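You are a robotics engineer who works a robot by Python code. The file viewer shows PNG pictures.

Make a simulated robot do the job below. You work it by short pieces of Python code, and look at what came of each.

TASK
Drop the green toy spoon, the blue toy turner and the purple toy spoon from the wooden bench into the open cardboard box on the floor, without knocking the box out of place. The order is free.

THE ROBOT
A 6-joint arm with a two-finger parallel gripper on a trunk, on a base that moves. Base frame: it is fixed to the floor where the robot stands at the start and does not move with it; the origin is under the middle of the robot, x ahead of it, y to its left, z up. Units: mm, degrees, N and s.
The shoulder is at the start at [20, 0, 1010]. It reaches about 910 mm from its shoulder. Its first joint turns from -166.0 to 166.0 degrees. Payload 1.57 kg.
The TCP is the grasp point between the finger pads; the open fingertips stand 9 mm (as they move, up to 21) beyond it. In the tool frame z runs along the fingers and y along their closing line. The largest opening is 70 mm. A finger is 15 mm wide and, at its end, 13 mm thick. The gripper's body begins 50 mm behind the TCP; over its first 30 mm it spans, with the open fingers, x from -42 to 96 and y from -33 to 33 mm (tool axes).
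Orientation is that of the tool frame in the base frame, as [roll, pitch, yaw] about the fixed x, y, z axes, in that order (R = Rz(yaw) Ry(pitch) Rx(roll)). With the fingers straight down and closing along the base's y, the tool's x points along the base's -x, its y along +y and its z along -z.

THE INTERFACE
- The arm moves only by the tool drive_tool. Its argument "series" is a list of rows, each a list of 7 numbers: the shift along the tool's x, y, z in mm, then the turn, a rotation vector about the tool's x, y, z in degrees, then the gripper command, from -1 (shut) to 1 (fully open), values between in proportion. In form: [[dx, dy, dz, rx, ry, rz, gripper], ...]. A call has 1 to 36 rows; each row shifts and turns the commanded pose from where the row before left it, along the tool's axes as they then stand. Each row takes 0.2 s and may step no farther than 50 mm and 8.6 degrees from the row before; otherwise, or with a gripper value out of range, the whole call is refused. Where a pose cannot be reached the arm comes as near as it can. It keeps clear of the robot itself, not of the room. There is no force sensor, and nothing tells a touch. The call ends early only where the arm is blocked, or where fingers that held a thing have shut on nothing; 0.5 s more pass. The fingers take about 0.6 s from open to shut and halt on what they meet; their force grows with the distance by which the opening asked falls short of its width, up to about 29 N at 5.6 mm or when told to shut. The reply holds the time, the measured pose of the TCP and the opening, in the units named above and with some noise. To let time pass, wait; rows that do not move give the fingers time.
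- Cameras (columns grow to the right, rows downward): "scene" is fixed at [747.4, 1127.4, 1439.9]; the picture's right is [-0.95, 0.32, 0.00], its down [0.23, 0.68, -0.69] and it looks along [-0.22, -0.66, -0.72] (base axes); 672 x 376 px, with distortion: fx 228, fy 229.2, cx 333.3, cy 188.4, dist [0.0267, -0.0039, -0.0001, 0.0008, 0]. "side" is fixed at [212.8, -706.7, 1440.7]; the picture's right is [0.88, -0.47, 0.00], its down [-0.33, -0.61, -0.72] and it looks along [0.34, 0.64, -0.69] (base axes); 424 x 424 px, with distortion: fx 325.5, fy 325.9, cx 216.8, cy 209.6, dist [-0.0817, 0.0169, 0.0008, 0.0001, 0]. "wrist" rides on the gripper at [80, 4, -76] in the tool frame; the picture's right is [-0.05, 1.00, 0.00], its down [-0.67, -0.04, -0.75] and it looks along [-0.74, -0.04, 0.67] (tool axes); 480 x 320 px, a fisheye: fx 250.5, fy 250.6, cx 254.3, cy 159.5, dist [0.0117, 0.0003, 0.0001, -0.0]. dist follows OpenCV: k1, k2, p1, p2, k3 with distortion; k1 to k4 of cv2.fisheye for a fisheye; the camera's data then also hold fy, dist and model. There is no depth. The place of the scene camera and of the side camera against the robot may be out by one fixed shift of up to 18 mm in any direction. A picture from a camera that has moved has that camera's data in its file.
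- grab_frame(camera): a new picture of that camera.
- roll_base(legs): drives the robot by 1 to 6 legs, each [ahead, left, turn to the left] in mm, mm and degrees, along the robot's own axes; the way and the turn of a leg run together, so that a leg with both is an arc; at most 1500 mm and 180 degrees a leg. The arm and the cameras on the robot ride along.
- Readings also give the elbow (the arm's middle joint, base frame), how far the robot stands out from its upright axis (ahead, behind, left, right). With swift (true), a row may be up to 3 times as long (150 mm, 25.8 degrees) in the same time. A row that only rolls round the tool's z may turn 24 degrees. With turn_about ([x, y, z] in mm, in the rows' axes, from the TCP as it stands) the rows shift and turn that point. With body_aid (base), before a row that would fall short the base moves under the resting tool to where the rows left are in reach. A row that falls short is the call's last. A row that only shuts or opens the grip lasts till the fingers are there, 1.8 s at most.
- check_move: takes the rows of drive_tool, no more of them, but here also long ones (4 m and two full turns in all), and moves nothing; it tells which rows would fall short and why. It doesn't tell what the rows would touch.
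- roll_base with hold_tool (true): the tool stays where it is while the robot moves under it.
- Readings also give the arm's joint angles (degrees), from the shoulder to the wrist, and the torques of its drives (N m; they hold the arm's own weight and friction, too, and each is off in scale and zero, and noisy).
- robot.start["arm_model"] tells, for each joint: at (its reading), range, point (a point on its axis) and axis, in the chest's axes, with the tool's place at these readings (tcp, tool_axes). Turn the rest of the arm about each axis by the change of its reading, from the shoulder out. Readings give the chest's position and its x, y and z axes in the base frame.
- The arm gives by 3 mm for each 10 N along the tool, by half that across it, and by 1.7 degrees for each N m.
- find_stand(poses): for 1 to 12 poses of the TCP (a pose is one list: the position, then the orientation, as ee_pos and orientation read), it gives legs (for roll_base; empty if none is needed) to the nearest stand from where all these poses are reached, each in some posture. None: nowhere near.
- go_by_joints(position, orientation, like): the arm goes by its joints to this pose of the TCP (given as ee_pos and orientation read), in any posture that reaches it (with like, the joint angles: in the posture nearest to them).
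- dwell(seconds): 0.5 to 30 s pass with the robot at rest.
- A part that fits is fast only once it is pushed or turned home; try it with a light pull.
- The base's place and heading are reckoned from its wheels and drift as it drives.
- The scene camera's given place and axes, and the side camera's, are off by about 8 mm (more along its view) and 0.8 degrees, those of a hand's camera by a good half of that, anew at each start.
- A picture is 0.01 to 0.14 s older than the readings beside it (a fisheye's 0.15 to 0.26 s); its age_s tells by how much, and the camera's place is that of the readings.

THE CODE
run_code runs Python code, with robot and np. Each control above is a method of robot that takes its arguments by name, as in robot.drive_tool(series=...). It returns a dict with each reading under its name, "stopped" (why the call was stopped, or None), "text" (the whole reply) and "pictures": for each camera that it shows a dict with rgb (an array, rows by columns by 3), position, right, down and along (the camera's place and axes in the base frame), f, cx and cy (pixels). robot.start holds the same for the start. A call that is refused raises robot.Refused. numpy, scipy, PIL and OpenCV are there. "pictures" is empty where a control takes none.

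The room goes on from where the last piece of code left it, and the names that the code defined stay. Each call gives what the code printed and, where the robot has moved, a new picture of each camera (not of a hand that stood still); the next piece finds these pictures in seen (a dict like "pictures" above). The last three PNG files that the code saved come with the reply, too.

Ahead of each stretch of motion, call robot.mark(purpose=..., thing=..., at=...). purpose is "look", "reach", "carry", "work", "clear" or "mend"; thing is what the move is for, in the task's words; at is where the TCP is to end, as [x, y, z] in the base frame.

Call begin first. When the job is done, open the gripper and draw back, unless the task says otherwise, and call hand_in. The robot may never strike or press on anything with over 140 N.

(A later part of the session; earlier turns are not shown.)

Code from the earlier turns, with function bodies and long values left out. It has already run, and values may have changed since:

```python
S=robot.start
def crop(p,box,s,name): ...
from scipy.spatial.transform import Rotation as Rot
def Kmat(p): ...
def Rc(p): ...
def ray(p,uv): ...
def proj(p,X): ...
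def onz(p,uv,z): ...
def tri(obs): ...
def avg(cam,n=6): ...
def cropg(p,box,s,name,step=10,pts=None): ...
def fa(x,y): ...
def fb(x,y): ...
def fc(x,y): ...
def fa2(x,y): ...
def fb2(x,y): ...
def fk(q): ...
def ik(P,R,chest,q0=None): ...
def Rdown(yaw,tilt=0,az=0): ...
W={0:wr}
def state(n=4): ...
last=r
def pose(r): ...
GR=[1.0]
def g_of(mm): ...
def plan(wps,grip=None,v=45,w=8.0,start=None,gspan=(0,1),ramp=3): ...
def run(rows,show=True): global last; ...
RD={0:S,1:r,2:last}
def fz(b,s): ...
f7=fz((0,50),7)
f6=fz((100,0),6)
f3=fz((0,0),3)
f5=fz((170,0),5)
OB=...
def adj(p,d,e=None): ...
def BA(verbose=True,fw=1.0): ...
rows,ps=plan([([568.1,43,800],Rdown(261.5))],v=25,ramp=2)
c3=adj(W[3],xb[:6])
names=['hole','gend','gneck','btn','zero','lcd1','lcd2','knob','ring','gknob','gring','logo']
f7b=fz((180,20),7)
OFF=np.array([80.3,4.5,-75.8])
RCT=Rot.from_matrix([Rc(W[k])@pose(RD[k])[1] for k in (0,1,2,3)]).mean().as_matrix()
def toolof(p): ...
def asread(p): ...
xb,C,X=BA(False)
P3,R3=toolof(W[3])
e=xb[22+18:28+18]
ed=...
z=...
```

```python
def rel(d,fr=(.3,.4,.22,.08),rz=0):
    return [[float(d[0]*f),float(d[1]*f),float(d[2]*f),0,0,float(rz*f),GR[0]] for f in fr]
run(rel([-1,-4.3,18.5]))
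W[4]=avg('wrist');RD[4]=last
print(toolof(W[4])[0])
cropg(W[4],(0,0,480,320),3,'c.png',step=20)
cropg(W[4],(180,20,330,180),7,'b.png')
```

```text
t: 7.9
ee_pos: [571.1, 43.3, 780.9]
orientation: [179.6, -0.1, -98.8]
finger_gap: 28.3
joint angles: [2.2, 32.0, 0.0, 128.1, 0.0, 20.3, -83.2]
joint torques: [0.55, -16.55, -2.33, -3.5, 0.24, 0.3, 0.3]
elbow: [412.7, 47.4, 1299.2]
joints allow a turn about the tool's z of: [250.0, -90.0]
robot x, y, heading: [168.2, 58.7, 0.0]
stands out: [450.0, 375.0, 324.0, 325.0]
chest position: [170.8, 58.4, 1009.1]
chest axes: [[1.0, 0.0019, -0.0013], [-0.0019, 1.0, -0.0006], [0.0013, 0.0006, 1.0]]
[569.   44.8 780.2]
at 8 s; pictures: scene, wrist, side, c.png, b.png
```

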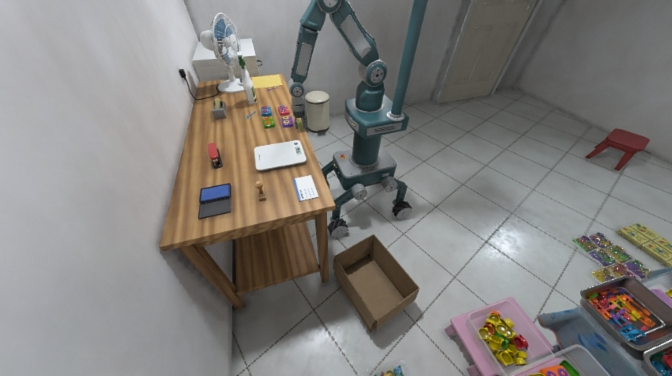

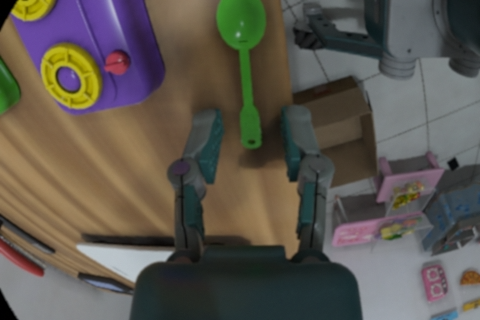

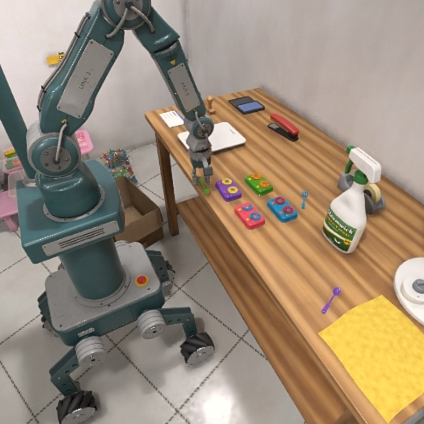

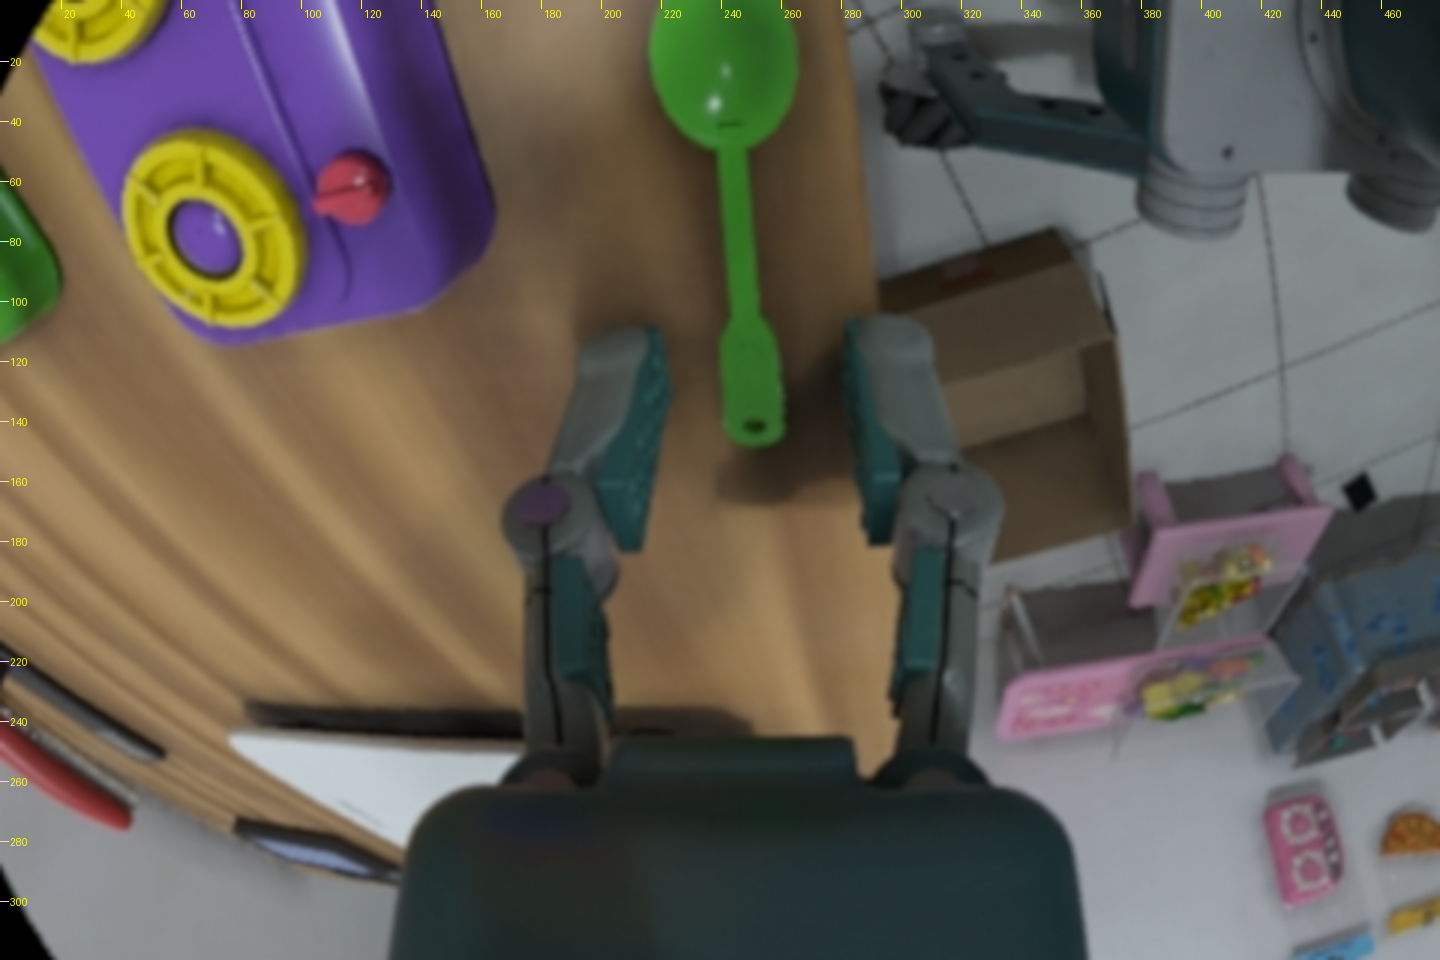

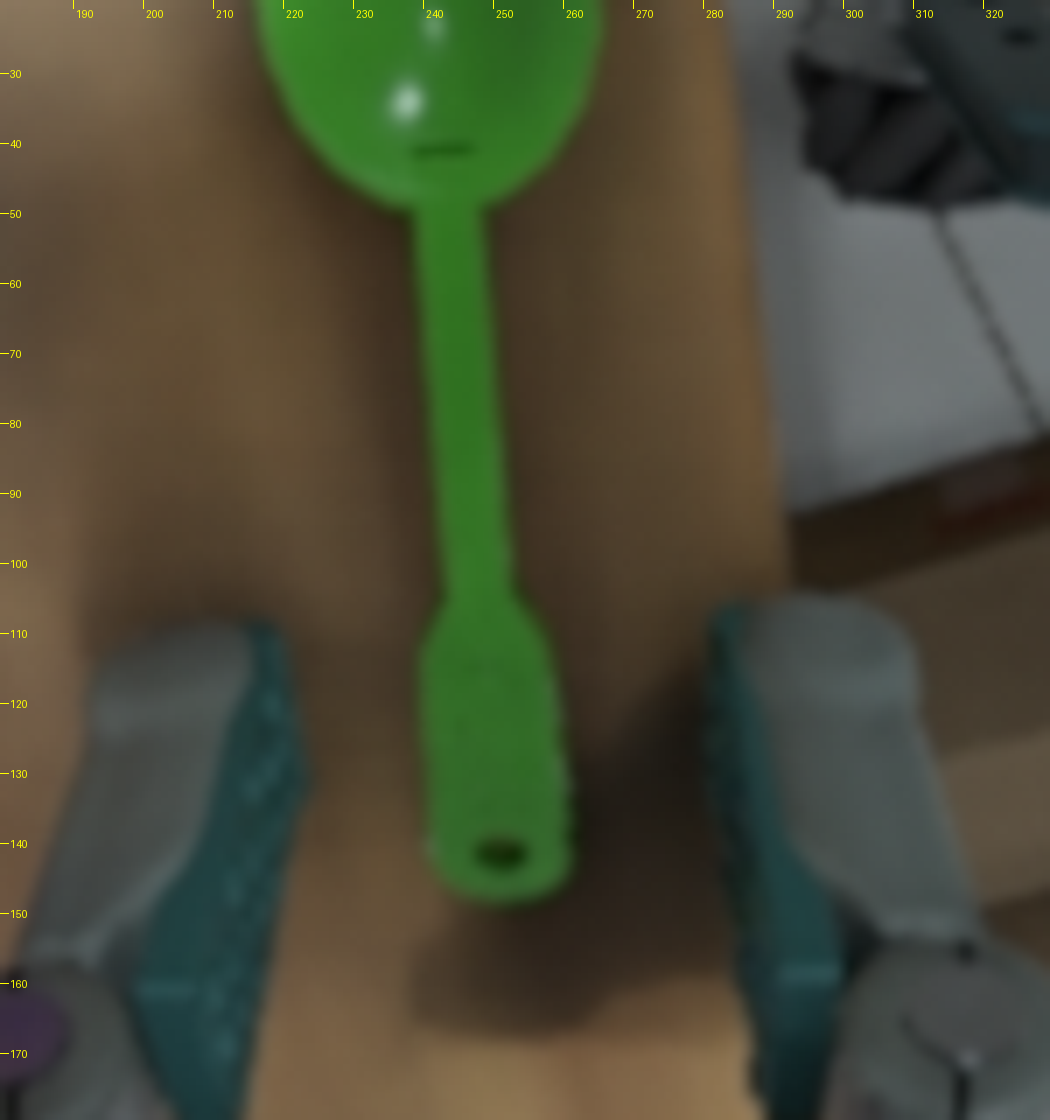

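```python
OB['hole'][4]=f7b(501,853);OB['gend'][4]=f7b(503,904);OB['gneck'][4]=f7b(448,209)
OB['knob'][4]=fc(353,187);OB['ring'][4]=fc(212,230);OB['logo'][4]=fc(359,813)
OB['c_nn'][4]=fc(1113,334);OB['c_np'][4]=fc(1131,527)
xb,C,X=BA(False)
P4,R4=toolof(W[4]);e=xb[22+24:28+24];print(P4,xb[22:52].reshape(-1,6))
for n in ('hole','gend','gneck'): print(n,X[n],R4.T@(X[n]-P4-e[:3]))
h=(R4.T@(X['hole']-P4-e[:3]))[2]
if h<19.6:
    run([[0,0,0,0,0,0,-1]])
    w=avg('wrist',3);cropg(w,(180,20,330,180),7,'b.png')
```

```text
wrist [1.59, 0.84, 1.74, -0.44, -0.03, -0.41] sd [15.7  8.  10.9  0.3 -0.2  0.2] sc [-0.6  5.5  6.6 -0.3  0.1 -0.6] tips [ 8.8 20.8  0.9] table 763.8 +- 1.7
[569.   44.8 780.2] [[ 0.5  1.   0.  -0.   0.  -0.1]
 [ 0.2  0.5 -0.2  0.  -0.   0.1]
 [ 0.3  0.2 -1.6  0.   0.1 -0.1]
 [-0.2 -0.7  2.3  0.1  0.  -0.1]
 [-0.4 -0.1  0.2 -0.1 -0.2  0.2]]
hole [570.9  56.9 762.7] [-12.4  -0.4  17.7]
gend [571.9  62.8 762. ] [-18.5  -0.5  18.4]
gneck [563.3   6.2 763.7] [38.8 -0.7 16.8]
t: 8.6
ee_pos: [571.3, 44.1, 780.2]
orientation: [179.6, 0.4, -98.8]
finger_gap: 10.5
joint angles: [2.4, 31.9, 0.0, 128.0, 1.3, 20.3, -84.7]
joint torques: [0.35, -16.32, -2.25, -2.94, 0.19, 0.26, 0.24]
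elbow: [414.8, 48.0, 1297.4]
joints allow a turn about the tool's z of: [250.0, -90.0]
robot x, y, heading: [168.2, 58.7, 0.0]
stands out: [451.0, 375.0, 324.0, 325.0]
chest position: [170.8, 58.4, 1009.1]
chest axes: [[1.0, 0.0019, -0.0012], [-0.0019, 1.0, -0.0006], [0.0012, 0.0006, 1.0]]
at 9 s; pictures: scene, wrist, side, b.png
```

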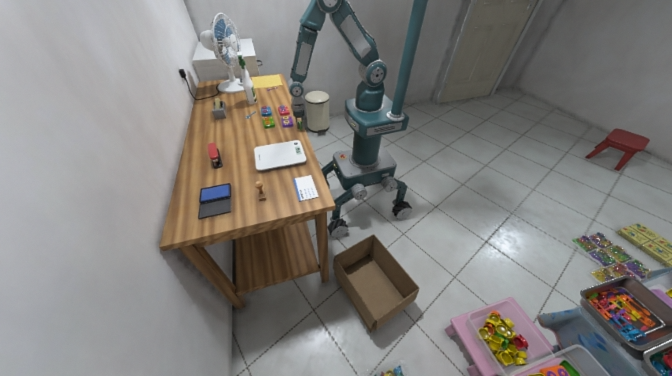

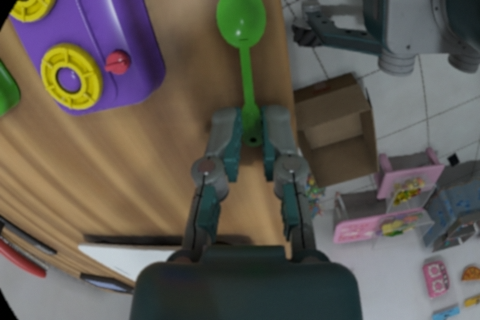

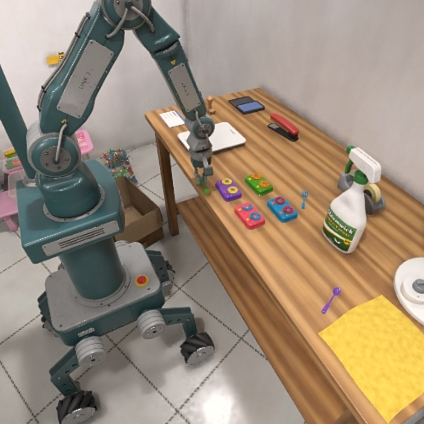

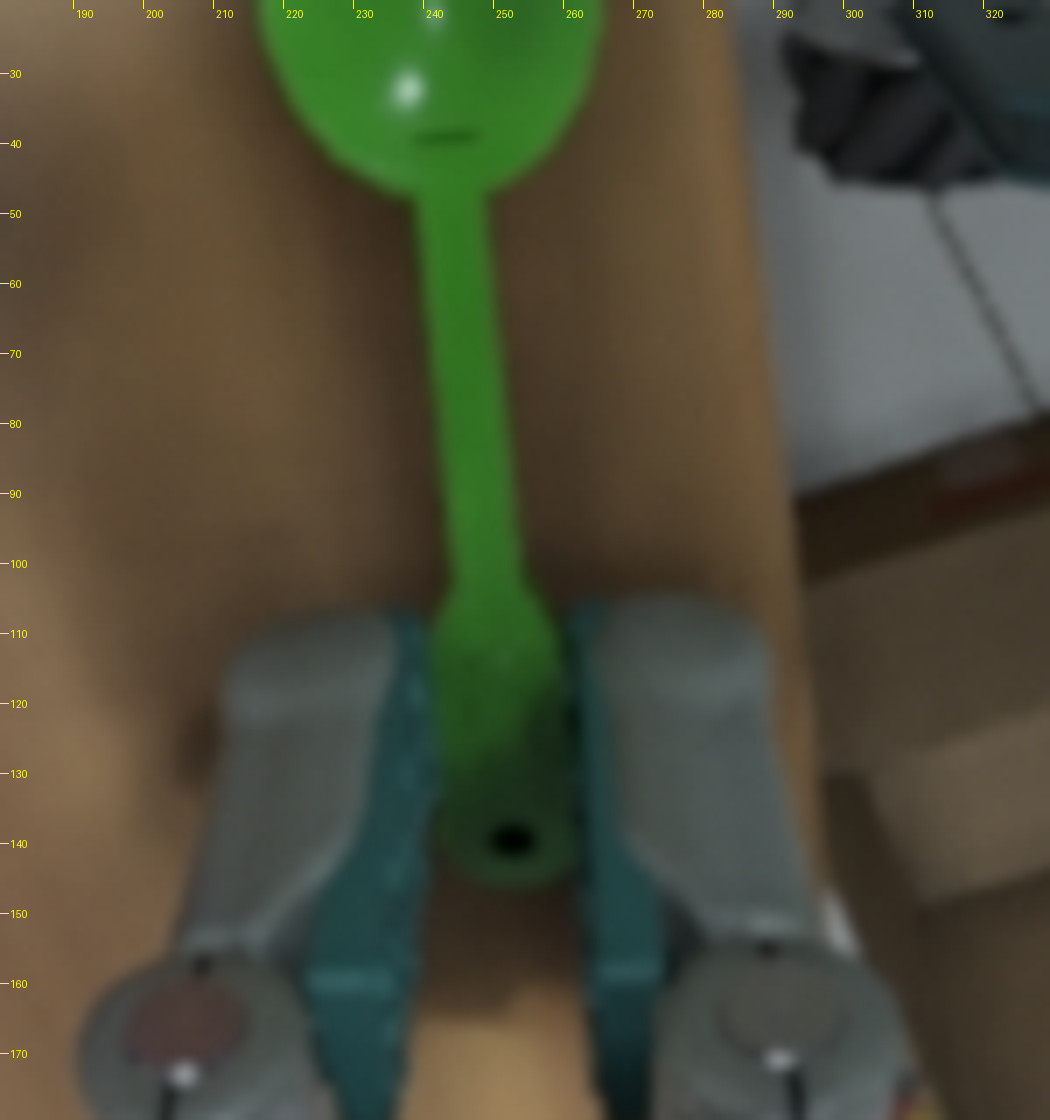

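```python
DROP=(np.array([365,665,395.]),Rdown(254,22,74))
ch=np.array([170.5,57.5,1008.4])
wp=[([566,50,840],Rdown(261)),([440,330,830],Rdown(258)),([372,610,600],Rdown(255,12,74)),DROP]
rows,ps=plan(wp)
print(len(rows),robot.check_move(series=rows)['text'])
q=last['joint angles']
for p,R in ps:
    q,e=ik(p,R,ch,q);print(p,q,round(e,1))
robot.mark(purpose='carry',thing='green toy spoon',at=DROP[0].tolist())
run(plan(wp[:1],v=30,ramp=2)[0])
w=avg('wrist',3);cropg(w,(180,20,330,180),7,'b.png')
```

```text
25 every row is in reach
[570.9  44.3 790.2] [  2.   30.8   0.  128.1   0.8  21.5 -84. ] 0.0
[569.7  45.6 814.5] [  1.7  26.9   0.  128.6   0.4  24.7 -83.2] 0.0
[559.5  60.2 839.9] [ -0.6  22.1   0.  130.5  -0.2  27.5 -79.9] 0.0
[539.5  98.3 839.1] [ -6.9  20.5   0.  133.7  -0.2  25.9 -73.1] 0.0
[520.6 137.  838.1] [-13.7  19.5   0.  135.8  -0.1  24.7 -65.9] 0.0
[502.5 176.  836.9] [-20.9  19.2   0.  136.9  -0.1  24.1 -58.3] 0.0
[484.9 215.2 835.6] [-28.3  19.4   0.  136.8  -0.1  23.9 -50.7] 0.0
[468.  254.8 834.1] [-35.5  20.3   0.  135.6  -0.1  24.1 -43.2] 0.0
[452.2 294.8 832.2] [-42.2  21.8   0.  133.3  -0.   24.9 -36.1] 0.0
[438.3 335.4 829.5] [-48.2  24.    0.  130.    0.2  25.9 -29.9] 0.0
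[426.5 375.5 819.8] [-53.1  27.2   0.  126.4   1.5  24.8 -25.9] 0.0
[416.1 413.5 802.7] [-57.2  31.6   0.  122.4   2.5  23.1 -22.3] 0.0
[406.9 449.2 780.6] [-60.6  36.7   0.  117.9   3.   21.3 -19.1] 0.0
[398.6 482.8 755. ] [-63.5  42.1   0.  113.    3.4  19.5 -16.3] 0.0
[391.2 514.3 726.7] [-65.8  47.7   0.  107.6   3.5  18.  -13.7] 0.0
[384.6 543.7 695.9] [-67.9  53.6   0.  101.7   3.4  16.6 -11.3] 0.0
[379.  570.8 663. ] [-69.5  59.7   0.   95.5   3.   15.5  -9. ] 0.0
[374.4 594.9 627.7] [-70.9  66.    0.   88.8   2.6  14.5  -6.9] 0.0
[371.3 614.8 589.7] [-71.8  72.5   0.   81.9   2.2  13.   -5.2] 0.0
[369.  631.  549.9] [-72.6  79.3   0.   74.9   2.2  11.1  -4.2] 0.0
[367.2 644.4 509.1] [-73.1  86.5   0.   66.8   1.8   9.9  -3.1] 0.0
[365.9 654.8 467.4] [-73.6  94.4   0.   57.2   1.1   9.7  -1.9] 0.0
[365.2 661.4 429.2] [-73.8 102.5   0.   46.5   0.6  10.6  -0.9] 0.0
[365.  664.2 405. ] [-73.9 108.6   0.   37.6   0.3  12.4  -0.4] 0.0
[365. 665. 395.] [-73.9 111.6   0.   32.9   0.2  13.6  -0.3] 0.0
t: 9.9
ee_pos: [565.4, 49.2, 839.7]
orientation: [179.9, -0.3, -98.7]
finger_gap: 10.5
joint angles: [1.2, 22.4, 0.0, 129.5, -0.4, 28.2, -81.9]
joint torques: [0.84, -14.47, -2.45, -4.91, 0.2, 0.16, 0.19]
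elbow: [362.1, 54.6, 1328.6]
joints allow a turn about the tool's z of: [250.0, -90.0]
robot x, y, heading: [168.2, 58.7, 0.0]
stands out: [444.0, 375.0, 324.0, 325.0]
chest position: [170.7, 58.5, 1009.1]
chest axes: [[1.0, 0.0019, -0.0011], [-0.0019, 1.0, -0.0007], [0.0011, 0.0007, 1.0]]
at 10 s; pictures: scene, wrist, side, b.png
```

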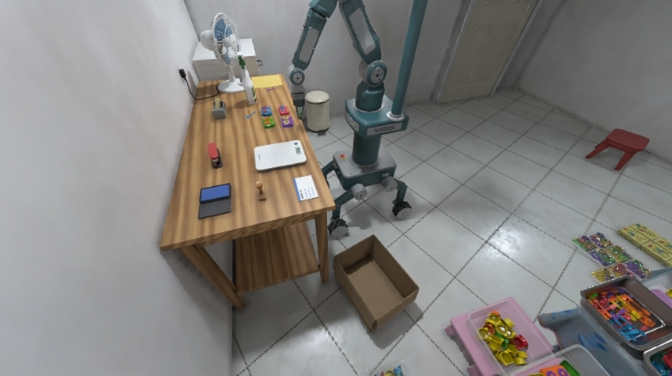

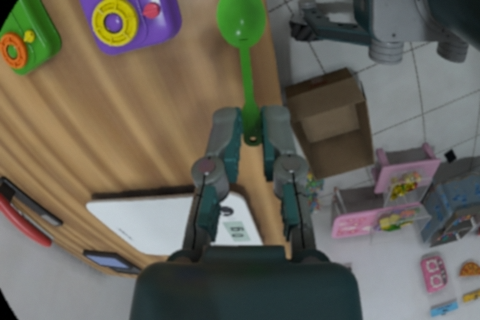

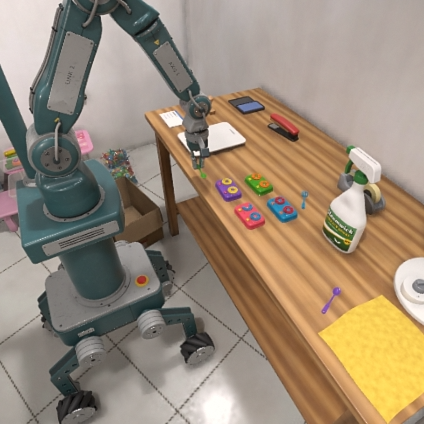

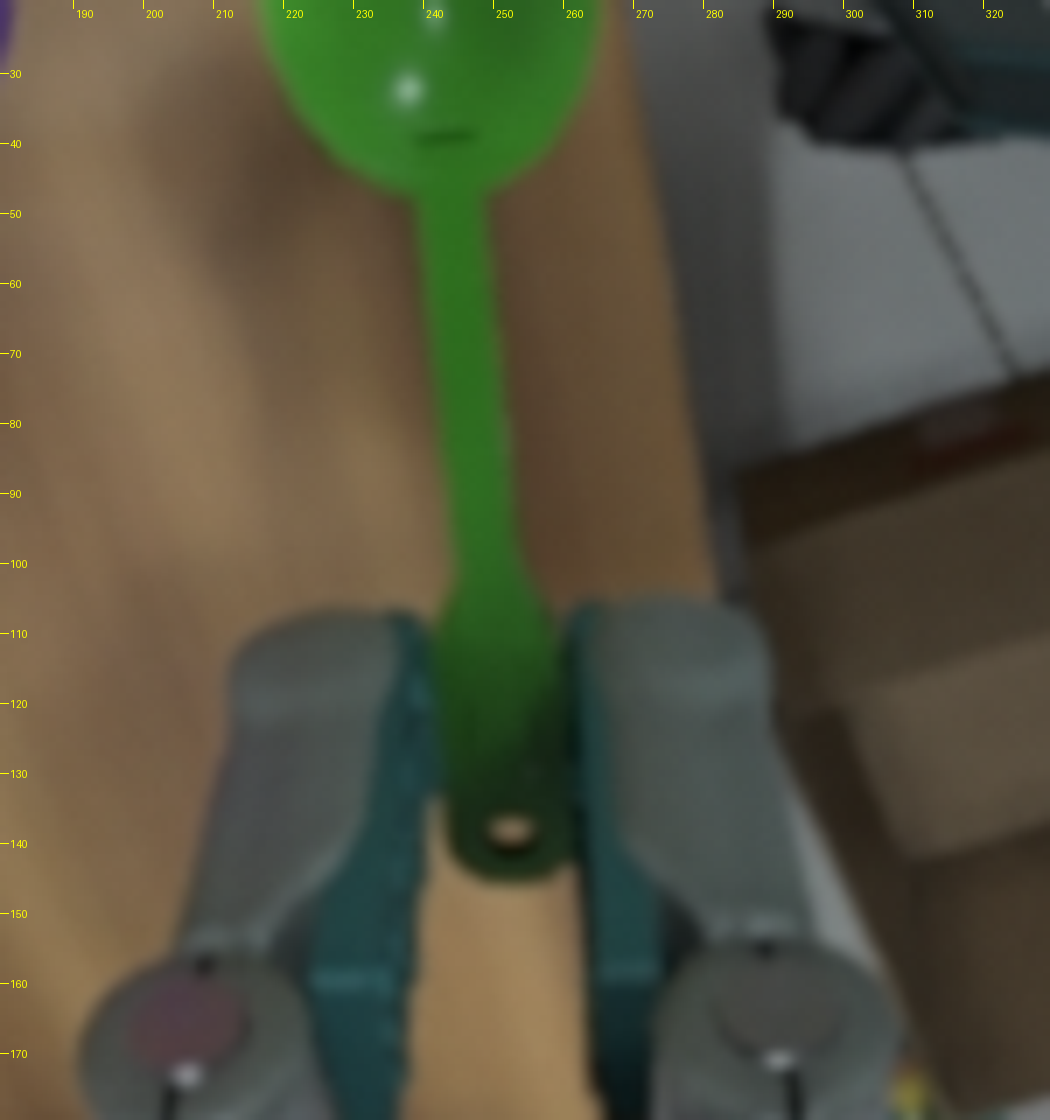

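```python
rows,ps=plan(wp[1:])
run(rows)
w=avg('wrist',3);c=adj(w,xb[:6])
P,R=pose(last);sp=P+R@np.array([25,0,19])
cropg(w,(0,0,480,320),3,'c.png',step=20,pts=[proj(c,X[k]) for k in ['c_nn','c_pn','c_pp','c_np']]+[proj(c,[sp[0],sp[1],z]) for z in (240,0)])
print(sp)
```

```text
t: 14.9
ee_pos: [368.1, 667.0, 394.7]
orientation: [-179.5, 22.0, -105.9]
finger_gap: 10.5
joint angles: [-73.6, 111.0, 0.0, 33.8, -1.8, 13.0, 1.5]
joint torques: [0.81, -25.77, -2.21, -5.99, 0.18, -0.37, 0.23]
elbow: [280.5, 368.5, 845.9]
joints allow a turn about the tool's z of: [170.0, -170.0]
robot x, y, heading: [168.2, 58.7, 0.0]
stands out: [377.0, 377.0, 629.0, 325.0]
chest position: [168.9, 59.9, 1009.2]
chest axes: [[1.0, 0.0019, -0.0006], [-0.0019, 1.0, -0.0032], [0.0006, 0.0032, 1.0]]
[363.9 651.5 367.7]
at 15 s; pictures: scene, wrist, side, c.png
```

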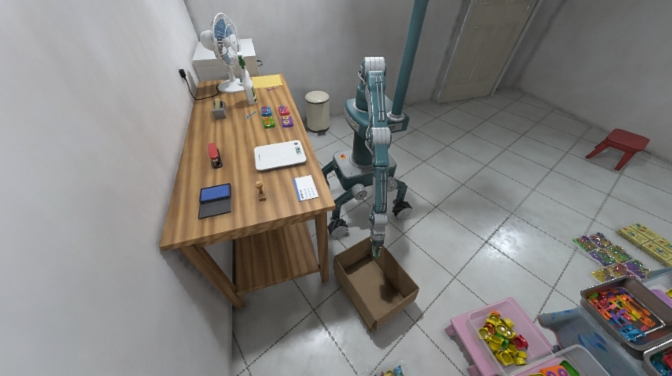

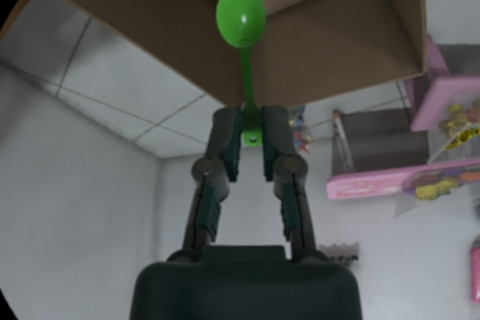

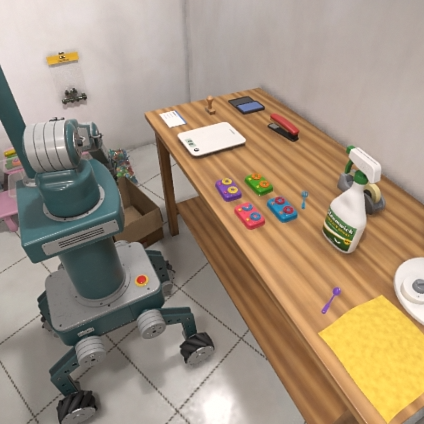

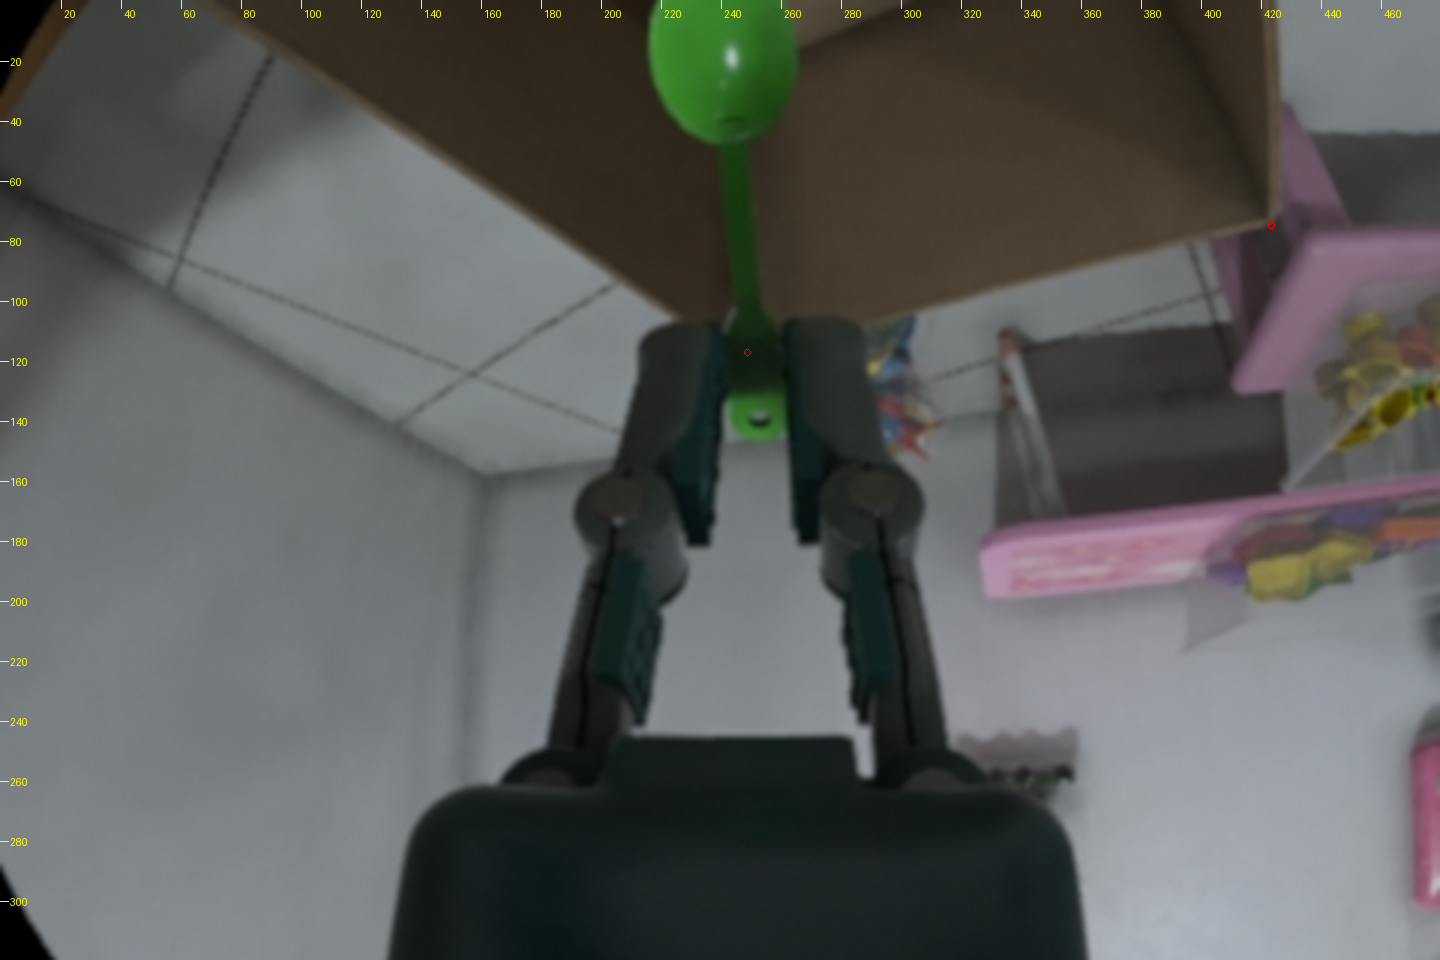

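```python
robot.mark(purpose='clear',thing='green toy spoon',at=DROP[0].tolist())
run([[0,0,0,0,0,0,g_of(28)]])
s_=avg('scene');d_=avg('side')
cropg(s_,(320,220,430,340),8,'a.png')
cropg(d_,(255,135,400,265),8,'b.png')
cropg(s_,(220,40,290,130),11,'c.png')
```

```text
t: 16.5
ee_pos: [369.7, 667.3, 394.4]
orientation: [-179.6, 22.0, -105.9]
finger_gap: 28.0
joint angles: [-73.5, 110.8, 0.0, 33.9, -1.6, 13.1, 1.2]
joint torques: [-0.14, -24.96, -2.13, -6.29, 0.12, -0.23, 0.27]
elbow: [282.1, 368.3, 845.5]
joints allow a turn about the tool's z of: [170.0, -170.0]
robot x, y, heading: [168.2, 58.7, 0.0]
stands out: [377.0, 377.0, 631.0, 324.0]
chest position: [168.9, 59.9, 1009.2]
chest axes: [[1.0, 0.0019, -0.0006], [-0.0019, 1.0, -0.0032], [0.0006, 0.0032, 1.0]]
at 16 s; pictures: scene, wrist, side, a.png, b.png, c.png
```

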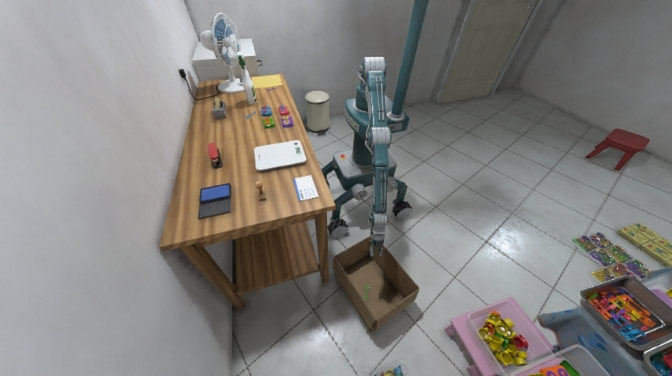

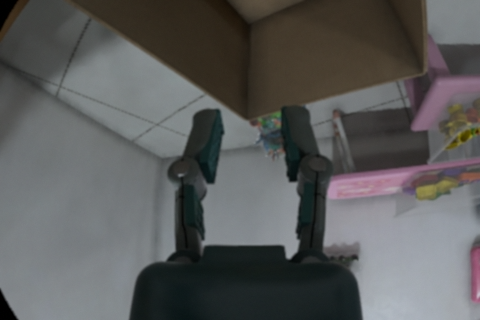

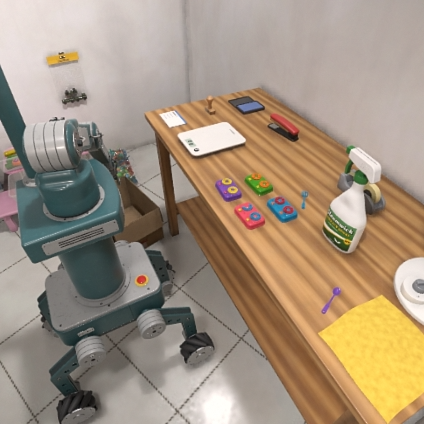

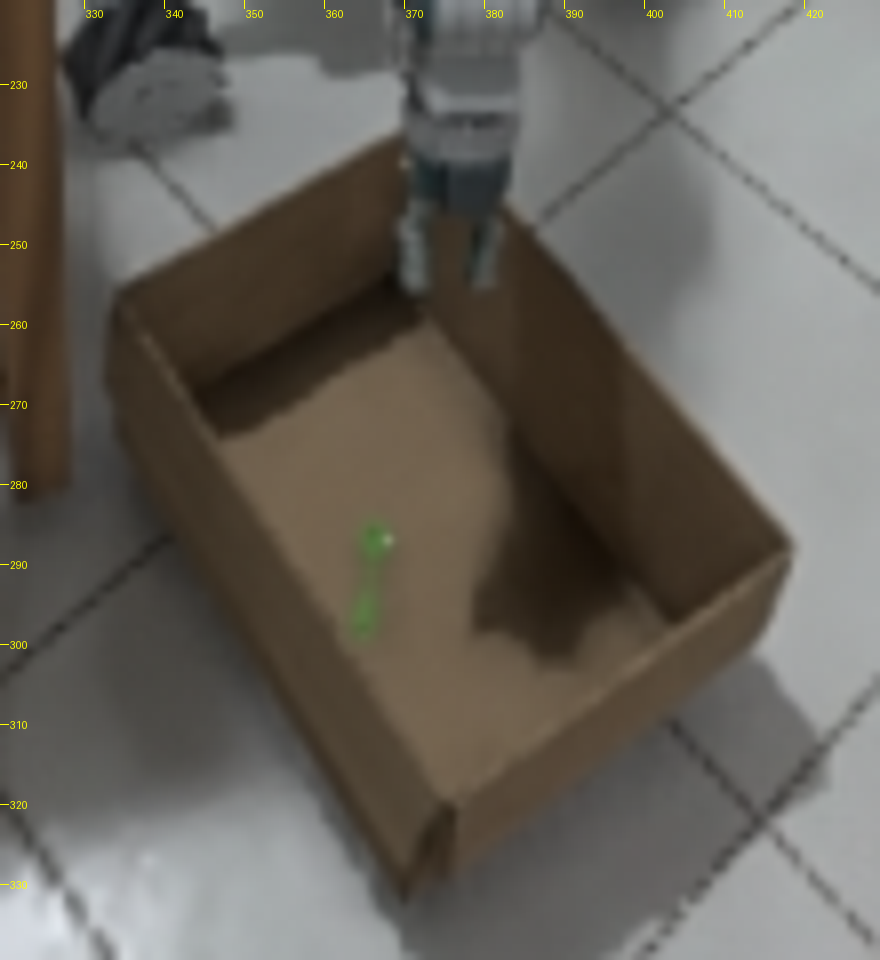

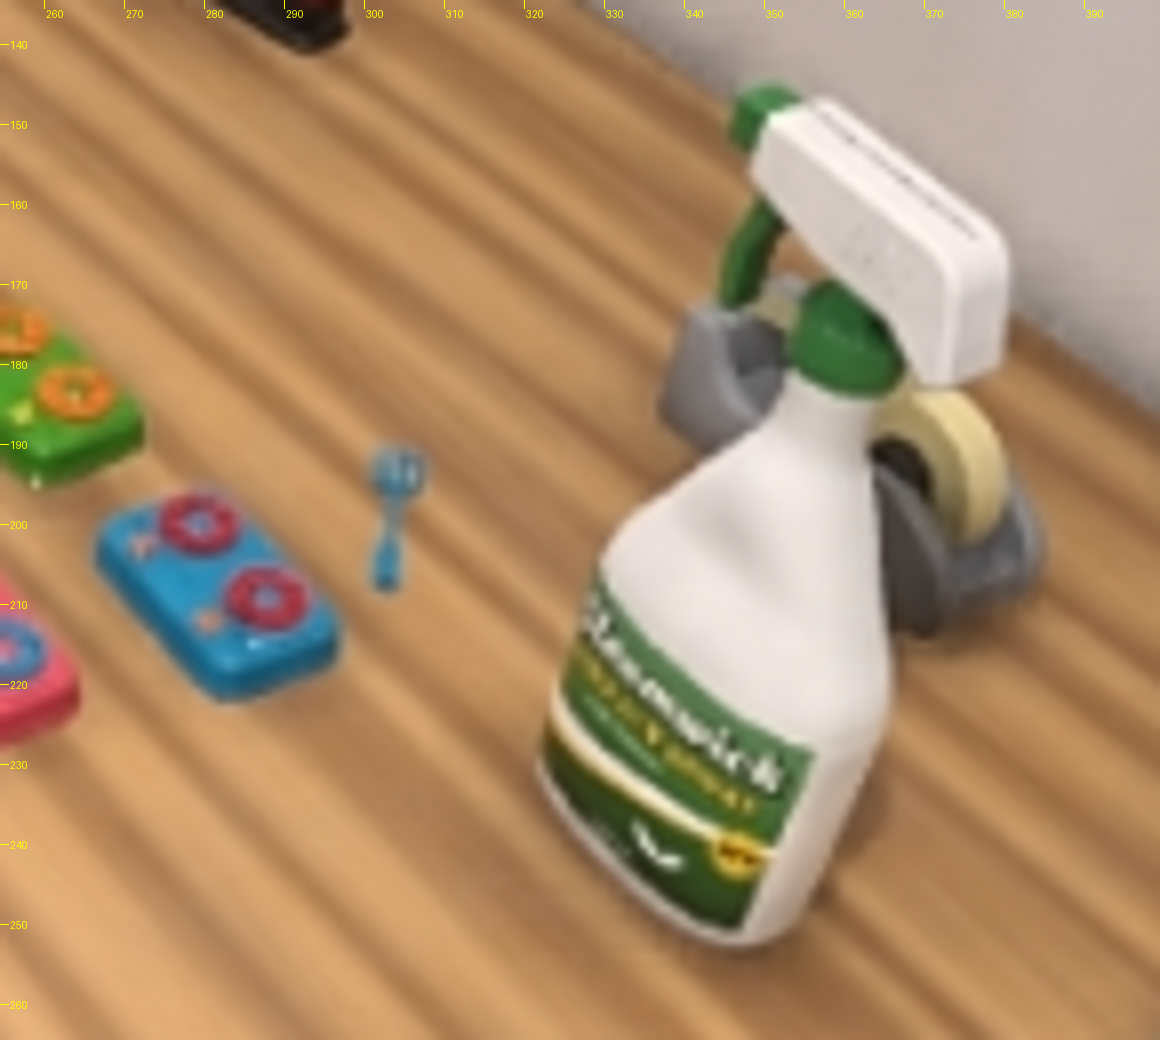

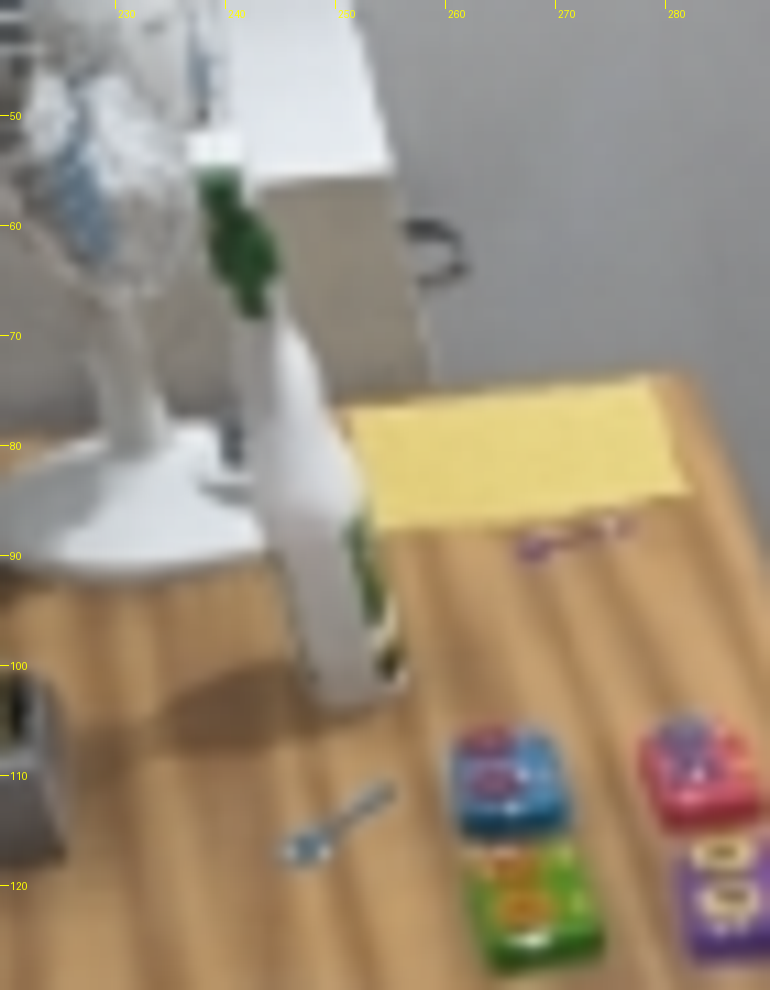

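```python
f8=fz((255,135),8);f11=fz((220,40),11)
print('nozzle',tri([(C['sd'],f8(752,105)),(C['sc'],f11(220,190)),(C[0],fc(184,908))]))
print('trigger',tri([(C['sd'],f8(735,300)),(C['sc'],f11(252,315)),(C[0],fc(188,843))]))
print('neck',tri([(C['sd'],f8(845,335)),(C['sc'],f11(245,255)),(C[0],fc(153,848))]))
print('base',onz(C['sc'],f11(345,712),760),onz(C['sc'],f11(402,692),760),onz(C['sd'],f8(540,780),760),onz(C['sd'],f8(745,945),760),onz(C[1],f7(290,890),760),onz(C[1],f7(220,830),760))
print('shoulder',tri([(C['sd'],f8(600,567)),(C['sc'],f11(345,520)),(C[0],fc(226,720))]))
print('stove',[onz(C['sd'],f8(*u),z) for u,z in [((338,660),760),((228,703),760),((205,487),777),((338,620),777)]])
print(X['bhandle'],X['bhead'],X['phandle'],X['pbowl'])
for z in (762,):
    print(onz(C['sd'],f8(385,592),z),onz(C['sd'],f8(398,475),z),onz(C[1],f7(434,849),z),onz(C[1],f7(613,943),z))
# hand's outline at the start pose (plane y=172), in tool axes
P,R=pose(S)
def ony(p,uv,y): d=ray(p,uv);return p['position']+d*(y-p['position'][1])/d[1]
for n,u in dict(cam_out=(6,120),cam_low=(42,155),cam_top=(35,85),back=(292,100),wristl=(105,20),wristr=(250,20)).items(): print(n,R.T@(ony(C['sd'],fa2(*u),174)-P))
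print('j',R.T@(ony(C['sd'],f3(359,180),174)-P),R.T@(ony(C['sc'],f5(1003,372),174)-P))
```

```text
nozzle (array([ 787.8, -300. , 1020. ]), [array([0.5, 0.8]), array([ 0.4, -0.1]), array([0.9, 0.8])])
trigger (array([ 788.3, -314.5,  962.2]), [array([0.7, 0. ]), array([ 0.4, -0.5]), array([ 1.2, -0.5])])
neck (array([ 786.3, -353.9,  976.5]), [array([0.4, 0.2]), array([ 0.2, -0.4]), array([ 0.8, -0.3])])
base [ 797.2 -303.6  760. ] [ 764.8 -318.4  760. ] [ 768.1 -312.8  760. ] [ 778.9 -402.2  760. ] [ 801.7 -304.6  760. ] [ 769.1 -315.5  760. ]
shoulder (array([ 772.5, -306. ,  856. ]), [array([ 0. , -0.7]), array([0. , 0.8]), array([-1.3,  0.6])])
stove [array([ 742.6, -232. ,  760. ]), array([ 694.3, -230.5,  760. ]), array([ 742.9, -146.1,  777. ]), array([ 742.2, -228. ,  777. ])]
[ 782.2 -209.5  758.3] [ 828.9 -159.8  759.3] [ 606.3 -502.6  758.4] [ 670.  -476.2  761.8]
[ 779.  -213.3  762. ] [ 826.  -163.2  762. ] [ 777.6 -203.3  762. ] [ 824.9 -155.7  762. ]
cam_out [103.4   1.9 -96.3]
cam_low [ 90.9   2.  -72.9]
cam_top [  84.1    1.9 -111.2]
back [-48.3   2.  -71.2]
wristl [  40.9    1.9 -136.9]
wristr [ -33.8    1.9 -120.8]
j [ -45.     1.8 -183.1] [108.9   1.9 -87. ]
at 16 s; pictures: none, as the robot has not moved
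```

```python
UP=[([372,610,600],Rdown(253,12,74)),([450,330,840],Rdown(245))]
rows,ps=plan(UP+[([650,0,880],Rdown(233)),([780,-178,868],Rdown(226.5)),([793,-195,835],Rdown(226.5))])
print(len(rows),robot.check_move(series=rows)['text'])
robot.mark(purpose='reach',thing='blue toy turner',at=[793,-195,782])
run(rows)
W[5]=avg('wrist');RD[5]=last;print(toolof(W[5])[0])
cropg(W[5],(0,0,480,320),3,'c.png',step=20)
cropg(W[5],(180,20,330,180),7,'b.png')
cropg(avg('side'),(220,80,400,265),6,'a.png')
```

```text
31 every row is in reach
t: 23.7
ee_pos: [790.7, -198.1, 834.8]
orientation: [-180.0, 0.2, -133.5]
finger_gap: 28.0
joint angles: [23.1, 56.7, 0.0, 63.9, 0.2, 59.3, -69.7]
joint torques: [0.08, -27.31, -2.34, -7.58, 0.14, 0.12, 0.29]
elbow: [489.0, -71.4, 1179.0]
joints allow a turn about the tool's z of: [240.0, -100.0]
robot x, y, heading: [168.2, 58.7, 0.0]
stands out: [675.0, 375.0, 324.0, 337.0]
chest position: [171.5, 55.9, 1008.8]
chest axes: [[1.0, 0.0019, -0.0018], [-0.0019, 1.0, 0.0004], [0.0018, -0.0004, 1.0]]
[ 789.7 -197.1  833. ]
at 24 s; pictures: scene, wrist, side, c.png, b.png, a.png
```

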